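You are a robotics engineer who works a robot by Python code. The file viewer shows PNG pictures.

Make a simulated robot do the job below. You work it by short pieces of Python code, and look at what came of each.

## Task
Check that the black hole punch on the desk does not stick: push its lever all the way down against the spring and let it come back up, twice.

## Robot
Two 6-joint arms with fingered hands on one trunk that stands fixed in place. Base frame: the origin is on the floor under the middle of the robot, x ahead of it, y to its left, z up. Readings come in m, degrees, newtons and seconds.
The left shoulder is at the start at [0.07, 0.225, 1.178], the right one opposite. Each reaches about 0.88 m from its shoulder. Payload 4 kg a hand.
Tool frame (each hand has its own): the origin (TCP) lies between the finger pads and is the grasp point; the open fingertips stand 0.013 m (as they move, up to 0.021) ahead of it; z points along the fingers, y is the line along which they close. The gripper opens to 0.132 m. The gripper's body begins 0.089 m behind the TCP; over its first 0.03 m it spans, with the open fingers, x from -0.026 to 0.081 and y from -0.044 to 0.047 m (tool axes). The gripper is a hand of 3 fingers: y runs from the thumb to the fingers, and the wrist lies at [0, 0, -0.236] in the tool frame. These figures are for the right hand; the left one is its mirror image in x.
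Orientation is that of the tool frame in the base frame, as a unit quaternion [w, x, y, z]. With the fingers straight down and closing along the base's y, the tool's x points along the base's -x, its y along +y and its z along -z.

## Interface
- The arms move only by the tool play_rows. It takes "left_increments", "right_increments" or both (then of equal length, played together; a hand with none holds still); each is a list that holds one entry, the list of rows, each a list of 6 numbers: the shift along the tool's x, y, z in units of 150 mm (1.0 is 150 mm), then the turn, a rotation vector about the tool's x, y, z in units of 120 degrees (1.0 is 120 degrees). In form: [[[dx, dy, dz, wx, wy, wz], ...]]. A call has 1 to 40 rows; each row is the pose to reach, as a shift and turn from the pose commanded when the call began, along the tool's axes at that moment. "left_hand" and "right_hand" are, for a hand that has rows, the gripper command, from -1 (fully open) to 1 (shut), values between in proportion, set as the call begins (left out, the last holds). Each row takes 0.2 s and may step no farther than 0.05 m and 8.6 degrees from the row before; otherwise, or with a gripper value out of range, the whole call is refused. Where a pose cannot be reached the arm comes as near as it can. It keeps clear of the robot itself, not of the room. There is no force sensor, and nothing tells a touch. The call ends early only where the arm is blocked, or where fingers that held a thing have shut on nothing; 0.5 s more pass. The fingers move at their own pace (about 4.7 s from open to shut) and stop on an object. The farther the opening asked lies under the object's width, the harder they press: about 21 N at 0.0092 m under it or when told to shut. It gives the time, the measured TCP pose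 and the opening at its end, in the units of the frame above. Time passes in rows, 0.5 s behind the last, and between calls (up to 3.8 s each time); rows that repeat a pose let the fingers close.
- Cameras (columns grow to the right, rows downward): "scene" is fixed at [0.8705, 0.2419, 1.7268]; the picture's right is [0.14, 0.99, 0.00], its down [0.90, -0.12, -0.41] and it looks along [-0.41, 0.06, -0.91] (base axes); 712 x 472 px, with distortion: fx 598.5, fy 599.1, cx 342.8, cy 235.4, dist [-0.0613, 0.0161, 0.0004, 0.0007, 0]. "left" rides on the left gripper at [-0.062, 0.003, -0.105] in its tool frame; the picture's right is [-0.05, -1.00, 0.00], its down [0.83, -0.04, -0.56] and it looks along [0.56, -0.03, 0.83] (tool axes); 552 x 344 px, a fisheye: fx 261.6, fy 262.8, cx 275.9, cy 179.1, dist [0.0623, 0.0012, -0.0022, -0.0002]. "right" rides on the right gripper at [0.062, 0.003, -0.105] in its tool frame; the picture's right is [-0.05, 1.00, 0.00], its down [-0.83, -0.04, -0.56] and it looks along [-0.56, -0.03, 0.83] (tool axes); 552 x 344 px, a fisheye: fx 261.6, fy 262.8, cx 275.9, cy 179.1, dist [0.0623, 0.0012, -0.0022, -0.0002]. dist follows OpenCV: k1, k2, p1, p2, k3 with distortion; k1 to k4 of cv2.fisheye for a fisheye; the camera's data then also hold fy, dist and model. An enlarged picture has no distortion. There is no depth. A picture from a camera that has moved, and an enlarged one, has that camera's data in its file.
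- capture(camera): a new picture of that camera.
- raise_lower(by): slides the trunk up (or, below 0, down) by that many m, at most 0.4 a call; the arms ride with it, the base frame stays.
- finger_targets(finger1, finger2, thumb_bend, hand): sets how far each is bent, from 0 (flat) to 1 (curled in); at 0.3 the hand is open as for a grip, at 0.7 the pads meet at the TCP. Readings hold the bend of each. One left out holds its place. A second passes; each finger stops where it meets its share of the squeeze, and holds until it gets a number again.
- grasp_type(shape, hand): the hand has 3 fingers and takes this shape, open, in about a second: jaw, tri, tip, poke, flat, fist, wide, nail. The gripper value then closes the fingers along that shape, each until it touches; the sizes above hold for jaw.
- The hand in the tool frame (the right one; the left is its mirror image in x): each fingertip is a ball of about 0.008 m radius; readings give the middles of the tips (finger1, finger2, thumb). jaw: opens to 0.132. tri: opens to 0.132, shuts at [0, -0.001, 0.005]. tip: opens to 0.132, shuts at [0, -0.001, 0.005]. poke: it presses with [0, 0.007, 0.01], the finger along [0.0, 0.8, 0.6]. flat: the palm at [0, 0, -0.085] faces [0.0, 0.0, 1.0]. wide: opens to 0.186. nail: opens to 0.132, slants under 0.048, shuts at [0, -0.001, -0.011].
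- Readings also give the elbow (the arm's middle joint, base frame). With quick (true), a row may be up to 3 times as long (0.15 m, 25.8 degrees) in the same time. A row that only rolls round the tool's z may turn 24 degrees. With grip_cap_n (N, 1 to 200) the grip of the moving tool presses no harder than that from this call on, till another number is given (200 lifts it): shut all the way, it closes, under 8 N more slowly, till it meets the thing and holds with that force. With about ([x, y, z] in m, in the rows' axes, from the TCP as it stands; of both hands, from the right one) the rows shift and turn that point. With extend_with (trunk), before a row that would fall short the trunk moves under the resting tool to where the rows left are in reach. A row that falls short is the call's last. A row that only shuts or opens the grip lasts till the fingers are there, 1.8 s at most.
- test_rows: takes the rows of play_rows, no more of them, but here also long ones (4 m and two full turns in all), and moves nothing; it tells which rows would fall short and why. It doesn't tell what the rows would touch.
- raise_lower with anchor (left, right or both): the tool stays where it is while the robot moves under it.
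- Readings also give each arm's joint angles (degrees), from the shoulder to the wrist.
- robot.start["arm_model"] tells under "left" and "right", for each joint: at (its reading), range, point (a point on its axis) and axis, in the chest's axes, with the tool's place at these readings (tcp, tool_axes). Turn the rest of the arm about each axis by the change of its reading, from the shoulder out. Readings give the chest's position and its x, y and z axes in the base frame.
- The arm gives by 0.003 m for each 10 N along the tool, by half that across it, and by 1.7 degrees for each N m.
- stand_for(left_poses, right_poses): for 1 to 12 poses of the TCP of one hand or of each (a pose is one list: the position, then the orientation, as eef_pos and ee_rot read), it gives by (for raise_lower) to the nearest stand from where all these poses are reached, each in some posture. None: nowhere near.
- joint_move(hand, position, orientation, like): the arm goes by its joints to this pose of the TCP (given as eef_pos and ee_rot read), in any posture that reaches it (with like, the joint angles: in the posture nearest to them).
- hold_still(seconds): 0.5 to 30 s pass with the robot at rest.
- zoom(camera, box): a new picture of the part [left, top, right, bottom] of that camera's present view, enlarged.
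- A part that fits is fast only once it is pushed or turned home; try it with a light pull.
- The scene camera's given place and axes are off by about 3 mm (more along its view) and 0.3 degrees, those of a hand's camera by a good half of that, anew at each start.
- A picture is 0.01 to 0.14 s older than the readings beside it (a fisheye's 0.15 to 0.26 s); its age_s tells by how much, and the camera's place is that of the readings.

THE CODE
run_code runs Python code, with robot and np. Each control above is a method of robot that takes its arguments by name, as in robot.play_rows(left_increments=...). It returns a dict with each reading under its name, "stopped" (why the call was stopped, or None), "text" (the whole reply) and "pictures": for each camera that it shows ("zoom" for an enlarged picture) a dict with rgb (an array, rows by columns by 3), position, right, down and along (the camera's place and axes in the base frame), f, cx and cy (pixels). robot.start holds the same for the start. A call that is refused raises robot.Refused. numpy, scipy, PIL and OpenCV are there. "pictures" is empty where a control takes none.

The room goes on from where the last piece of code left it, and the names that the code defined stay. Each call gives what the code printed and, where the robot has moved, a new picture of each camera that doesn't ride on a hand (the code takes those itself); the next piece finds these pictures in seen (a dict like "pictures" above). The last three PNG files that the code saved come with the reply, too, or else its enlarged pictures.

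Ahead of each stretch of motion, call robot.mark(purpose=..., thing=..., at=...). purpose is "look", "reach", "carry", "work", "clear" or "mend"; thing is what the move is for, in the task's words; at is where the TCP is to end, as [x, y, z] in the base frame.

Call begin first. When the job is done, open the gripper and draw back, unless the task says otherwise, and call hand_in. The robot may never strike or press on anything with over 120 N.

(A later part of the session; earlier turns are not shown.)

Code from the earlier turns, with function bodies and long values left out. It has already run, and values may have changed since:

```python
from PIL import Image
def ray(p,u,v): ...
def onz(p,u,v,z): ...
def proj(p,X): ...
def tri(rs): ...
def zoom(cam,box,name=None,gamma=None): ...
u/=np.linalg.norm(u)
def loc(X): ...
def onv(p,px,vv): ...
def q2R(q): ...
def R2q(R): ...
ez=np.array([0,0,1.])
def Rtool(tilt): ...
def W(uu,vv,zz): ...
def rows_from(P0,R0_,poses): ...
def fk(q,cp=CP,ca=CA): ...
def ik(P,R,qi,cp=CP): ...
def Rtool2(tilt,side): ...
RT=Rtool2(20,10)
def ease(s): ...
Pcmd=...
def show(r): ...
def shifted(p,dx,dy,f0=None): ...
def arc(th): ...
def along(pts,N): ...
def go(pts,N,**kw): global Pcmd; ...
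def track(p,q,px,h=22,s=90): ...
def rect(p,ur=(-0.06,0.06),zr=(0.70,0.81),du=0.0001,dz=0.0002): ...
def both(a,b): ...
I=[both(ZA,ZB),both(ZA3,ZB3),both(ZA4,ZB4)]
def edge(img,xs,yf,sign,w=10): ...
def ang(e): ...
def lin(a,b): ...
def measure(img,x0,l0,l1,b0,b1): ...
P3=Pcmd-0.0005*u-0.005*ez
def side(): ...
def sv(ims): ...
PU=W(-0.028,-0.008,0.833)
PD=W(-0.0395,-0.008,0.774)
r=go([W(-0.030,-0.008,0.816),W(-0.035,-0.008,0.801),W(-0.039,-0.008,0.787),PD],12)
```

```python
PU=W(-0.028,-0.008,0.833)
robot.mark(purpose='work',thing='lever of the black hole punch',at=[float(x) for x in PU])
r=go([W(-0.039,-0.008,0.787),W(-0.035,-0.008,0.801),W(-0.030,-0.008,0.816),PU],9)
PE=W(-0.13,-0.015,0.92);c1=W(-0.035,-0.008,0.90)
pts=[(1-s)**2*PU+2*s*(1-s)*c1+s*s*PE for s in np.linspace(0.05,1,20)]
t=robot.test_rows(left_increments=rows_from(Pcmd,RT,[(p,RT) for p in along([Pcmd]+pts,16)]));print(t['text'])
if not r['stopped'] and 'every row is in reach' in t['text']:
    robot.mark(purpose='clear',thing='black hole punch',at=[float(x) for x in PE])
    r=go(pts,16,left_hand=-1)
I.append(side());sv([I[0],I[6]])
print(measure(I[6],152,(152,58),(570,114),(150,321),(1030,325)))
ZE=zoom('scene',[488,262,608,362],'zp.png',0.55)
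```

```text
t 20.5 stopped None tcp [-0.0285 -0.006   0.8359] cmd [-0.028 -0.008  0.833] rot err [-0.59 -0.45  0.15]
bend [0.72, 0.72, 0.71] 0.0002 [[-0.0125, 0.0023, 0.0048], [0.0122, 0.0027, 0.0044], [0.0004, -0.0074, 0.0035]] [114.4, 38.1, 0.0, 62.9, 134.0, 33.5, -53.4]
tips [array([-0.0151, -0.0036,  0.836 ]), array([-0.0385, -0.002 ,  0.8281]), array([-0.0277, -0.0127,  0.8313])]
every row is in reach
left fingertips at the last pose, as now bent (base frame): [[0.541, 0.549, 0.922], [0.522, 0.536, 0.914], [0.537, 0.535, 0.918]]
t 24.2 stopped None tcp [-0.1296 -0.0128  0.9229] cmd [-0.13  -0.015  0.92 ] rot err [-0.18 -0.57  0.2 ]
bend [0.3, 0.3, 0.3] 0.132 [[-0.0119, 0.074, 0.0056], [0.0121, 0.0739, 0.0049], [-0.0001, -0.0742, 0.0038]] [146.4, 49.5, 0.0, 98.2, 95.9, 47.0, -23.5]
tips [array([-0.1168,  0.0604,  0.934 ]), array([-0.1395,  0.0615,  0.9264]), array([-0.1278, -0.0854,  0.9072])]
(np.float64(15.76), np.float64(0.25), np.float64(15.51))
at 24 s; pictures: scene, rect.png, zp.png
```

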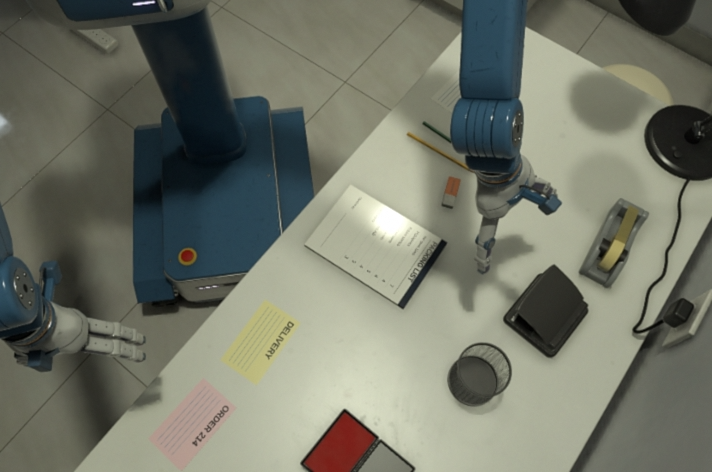

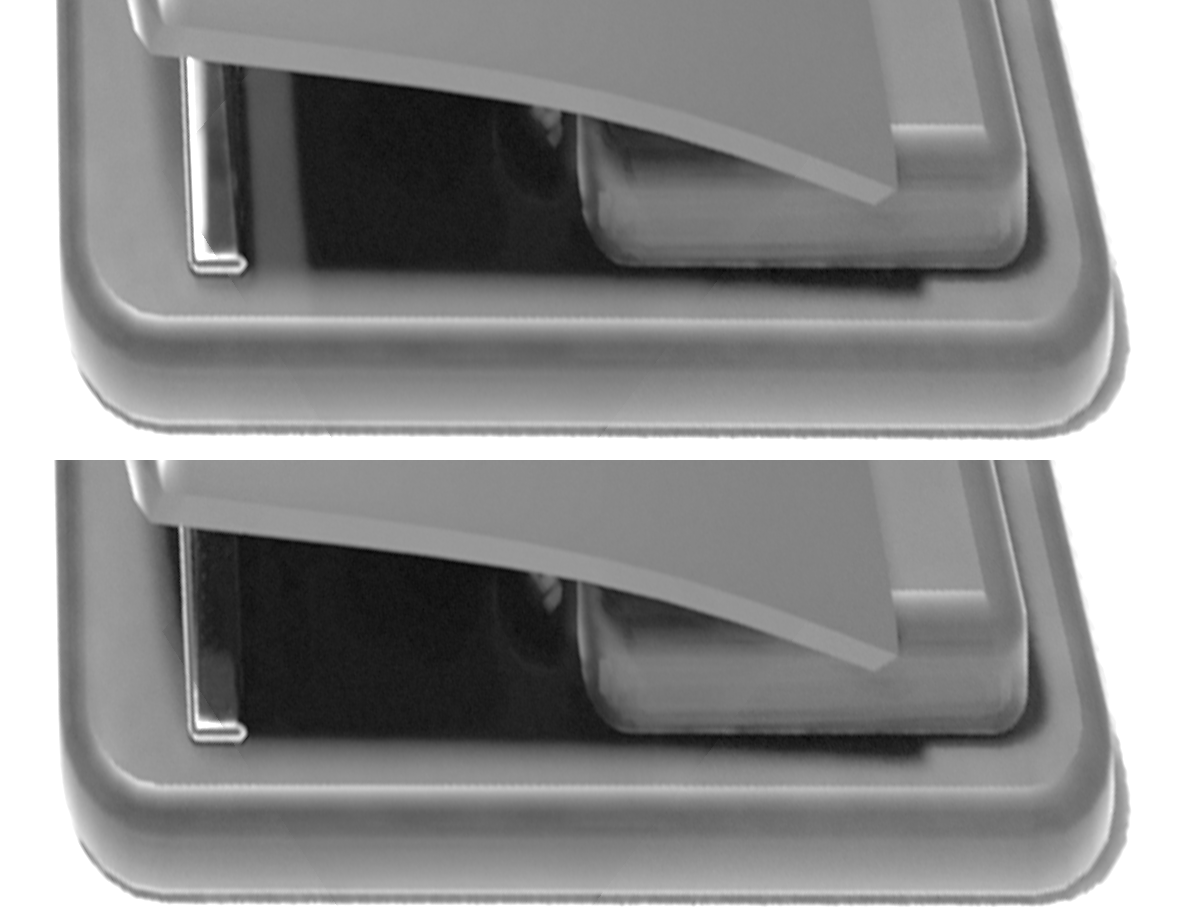

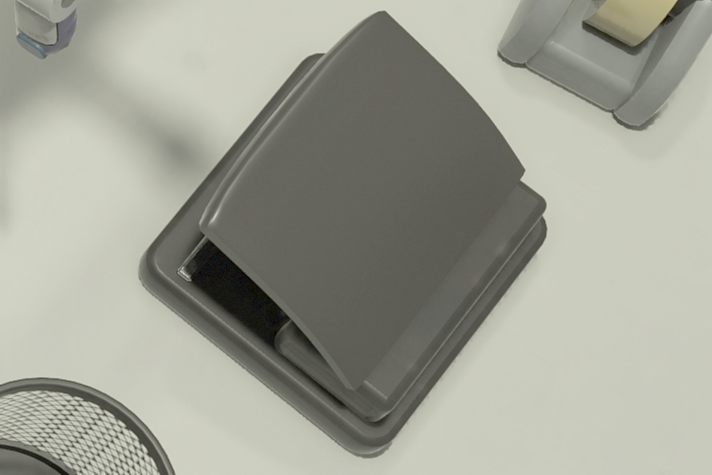

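Request:
hand_in()

```text
Handed in.
```

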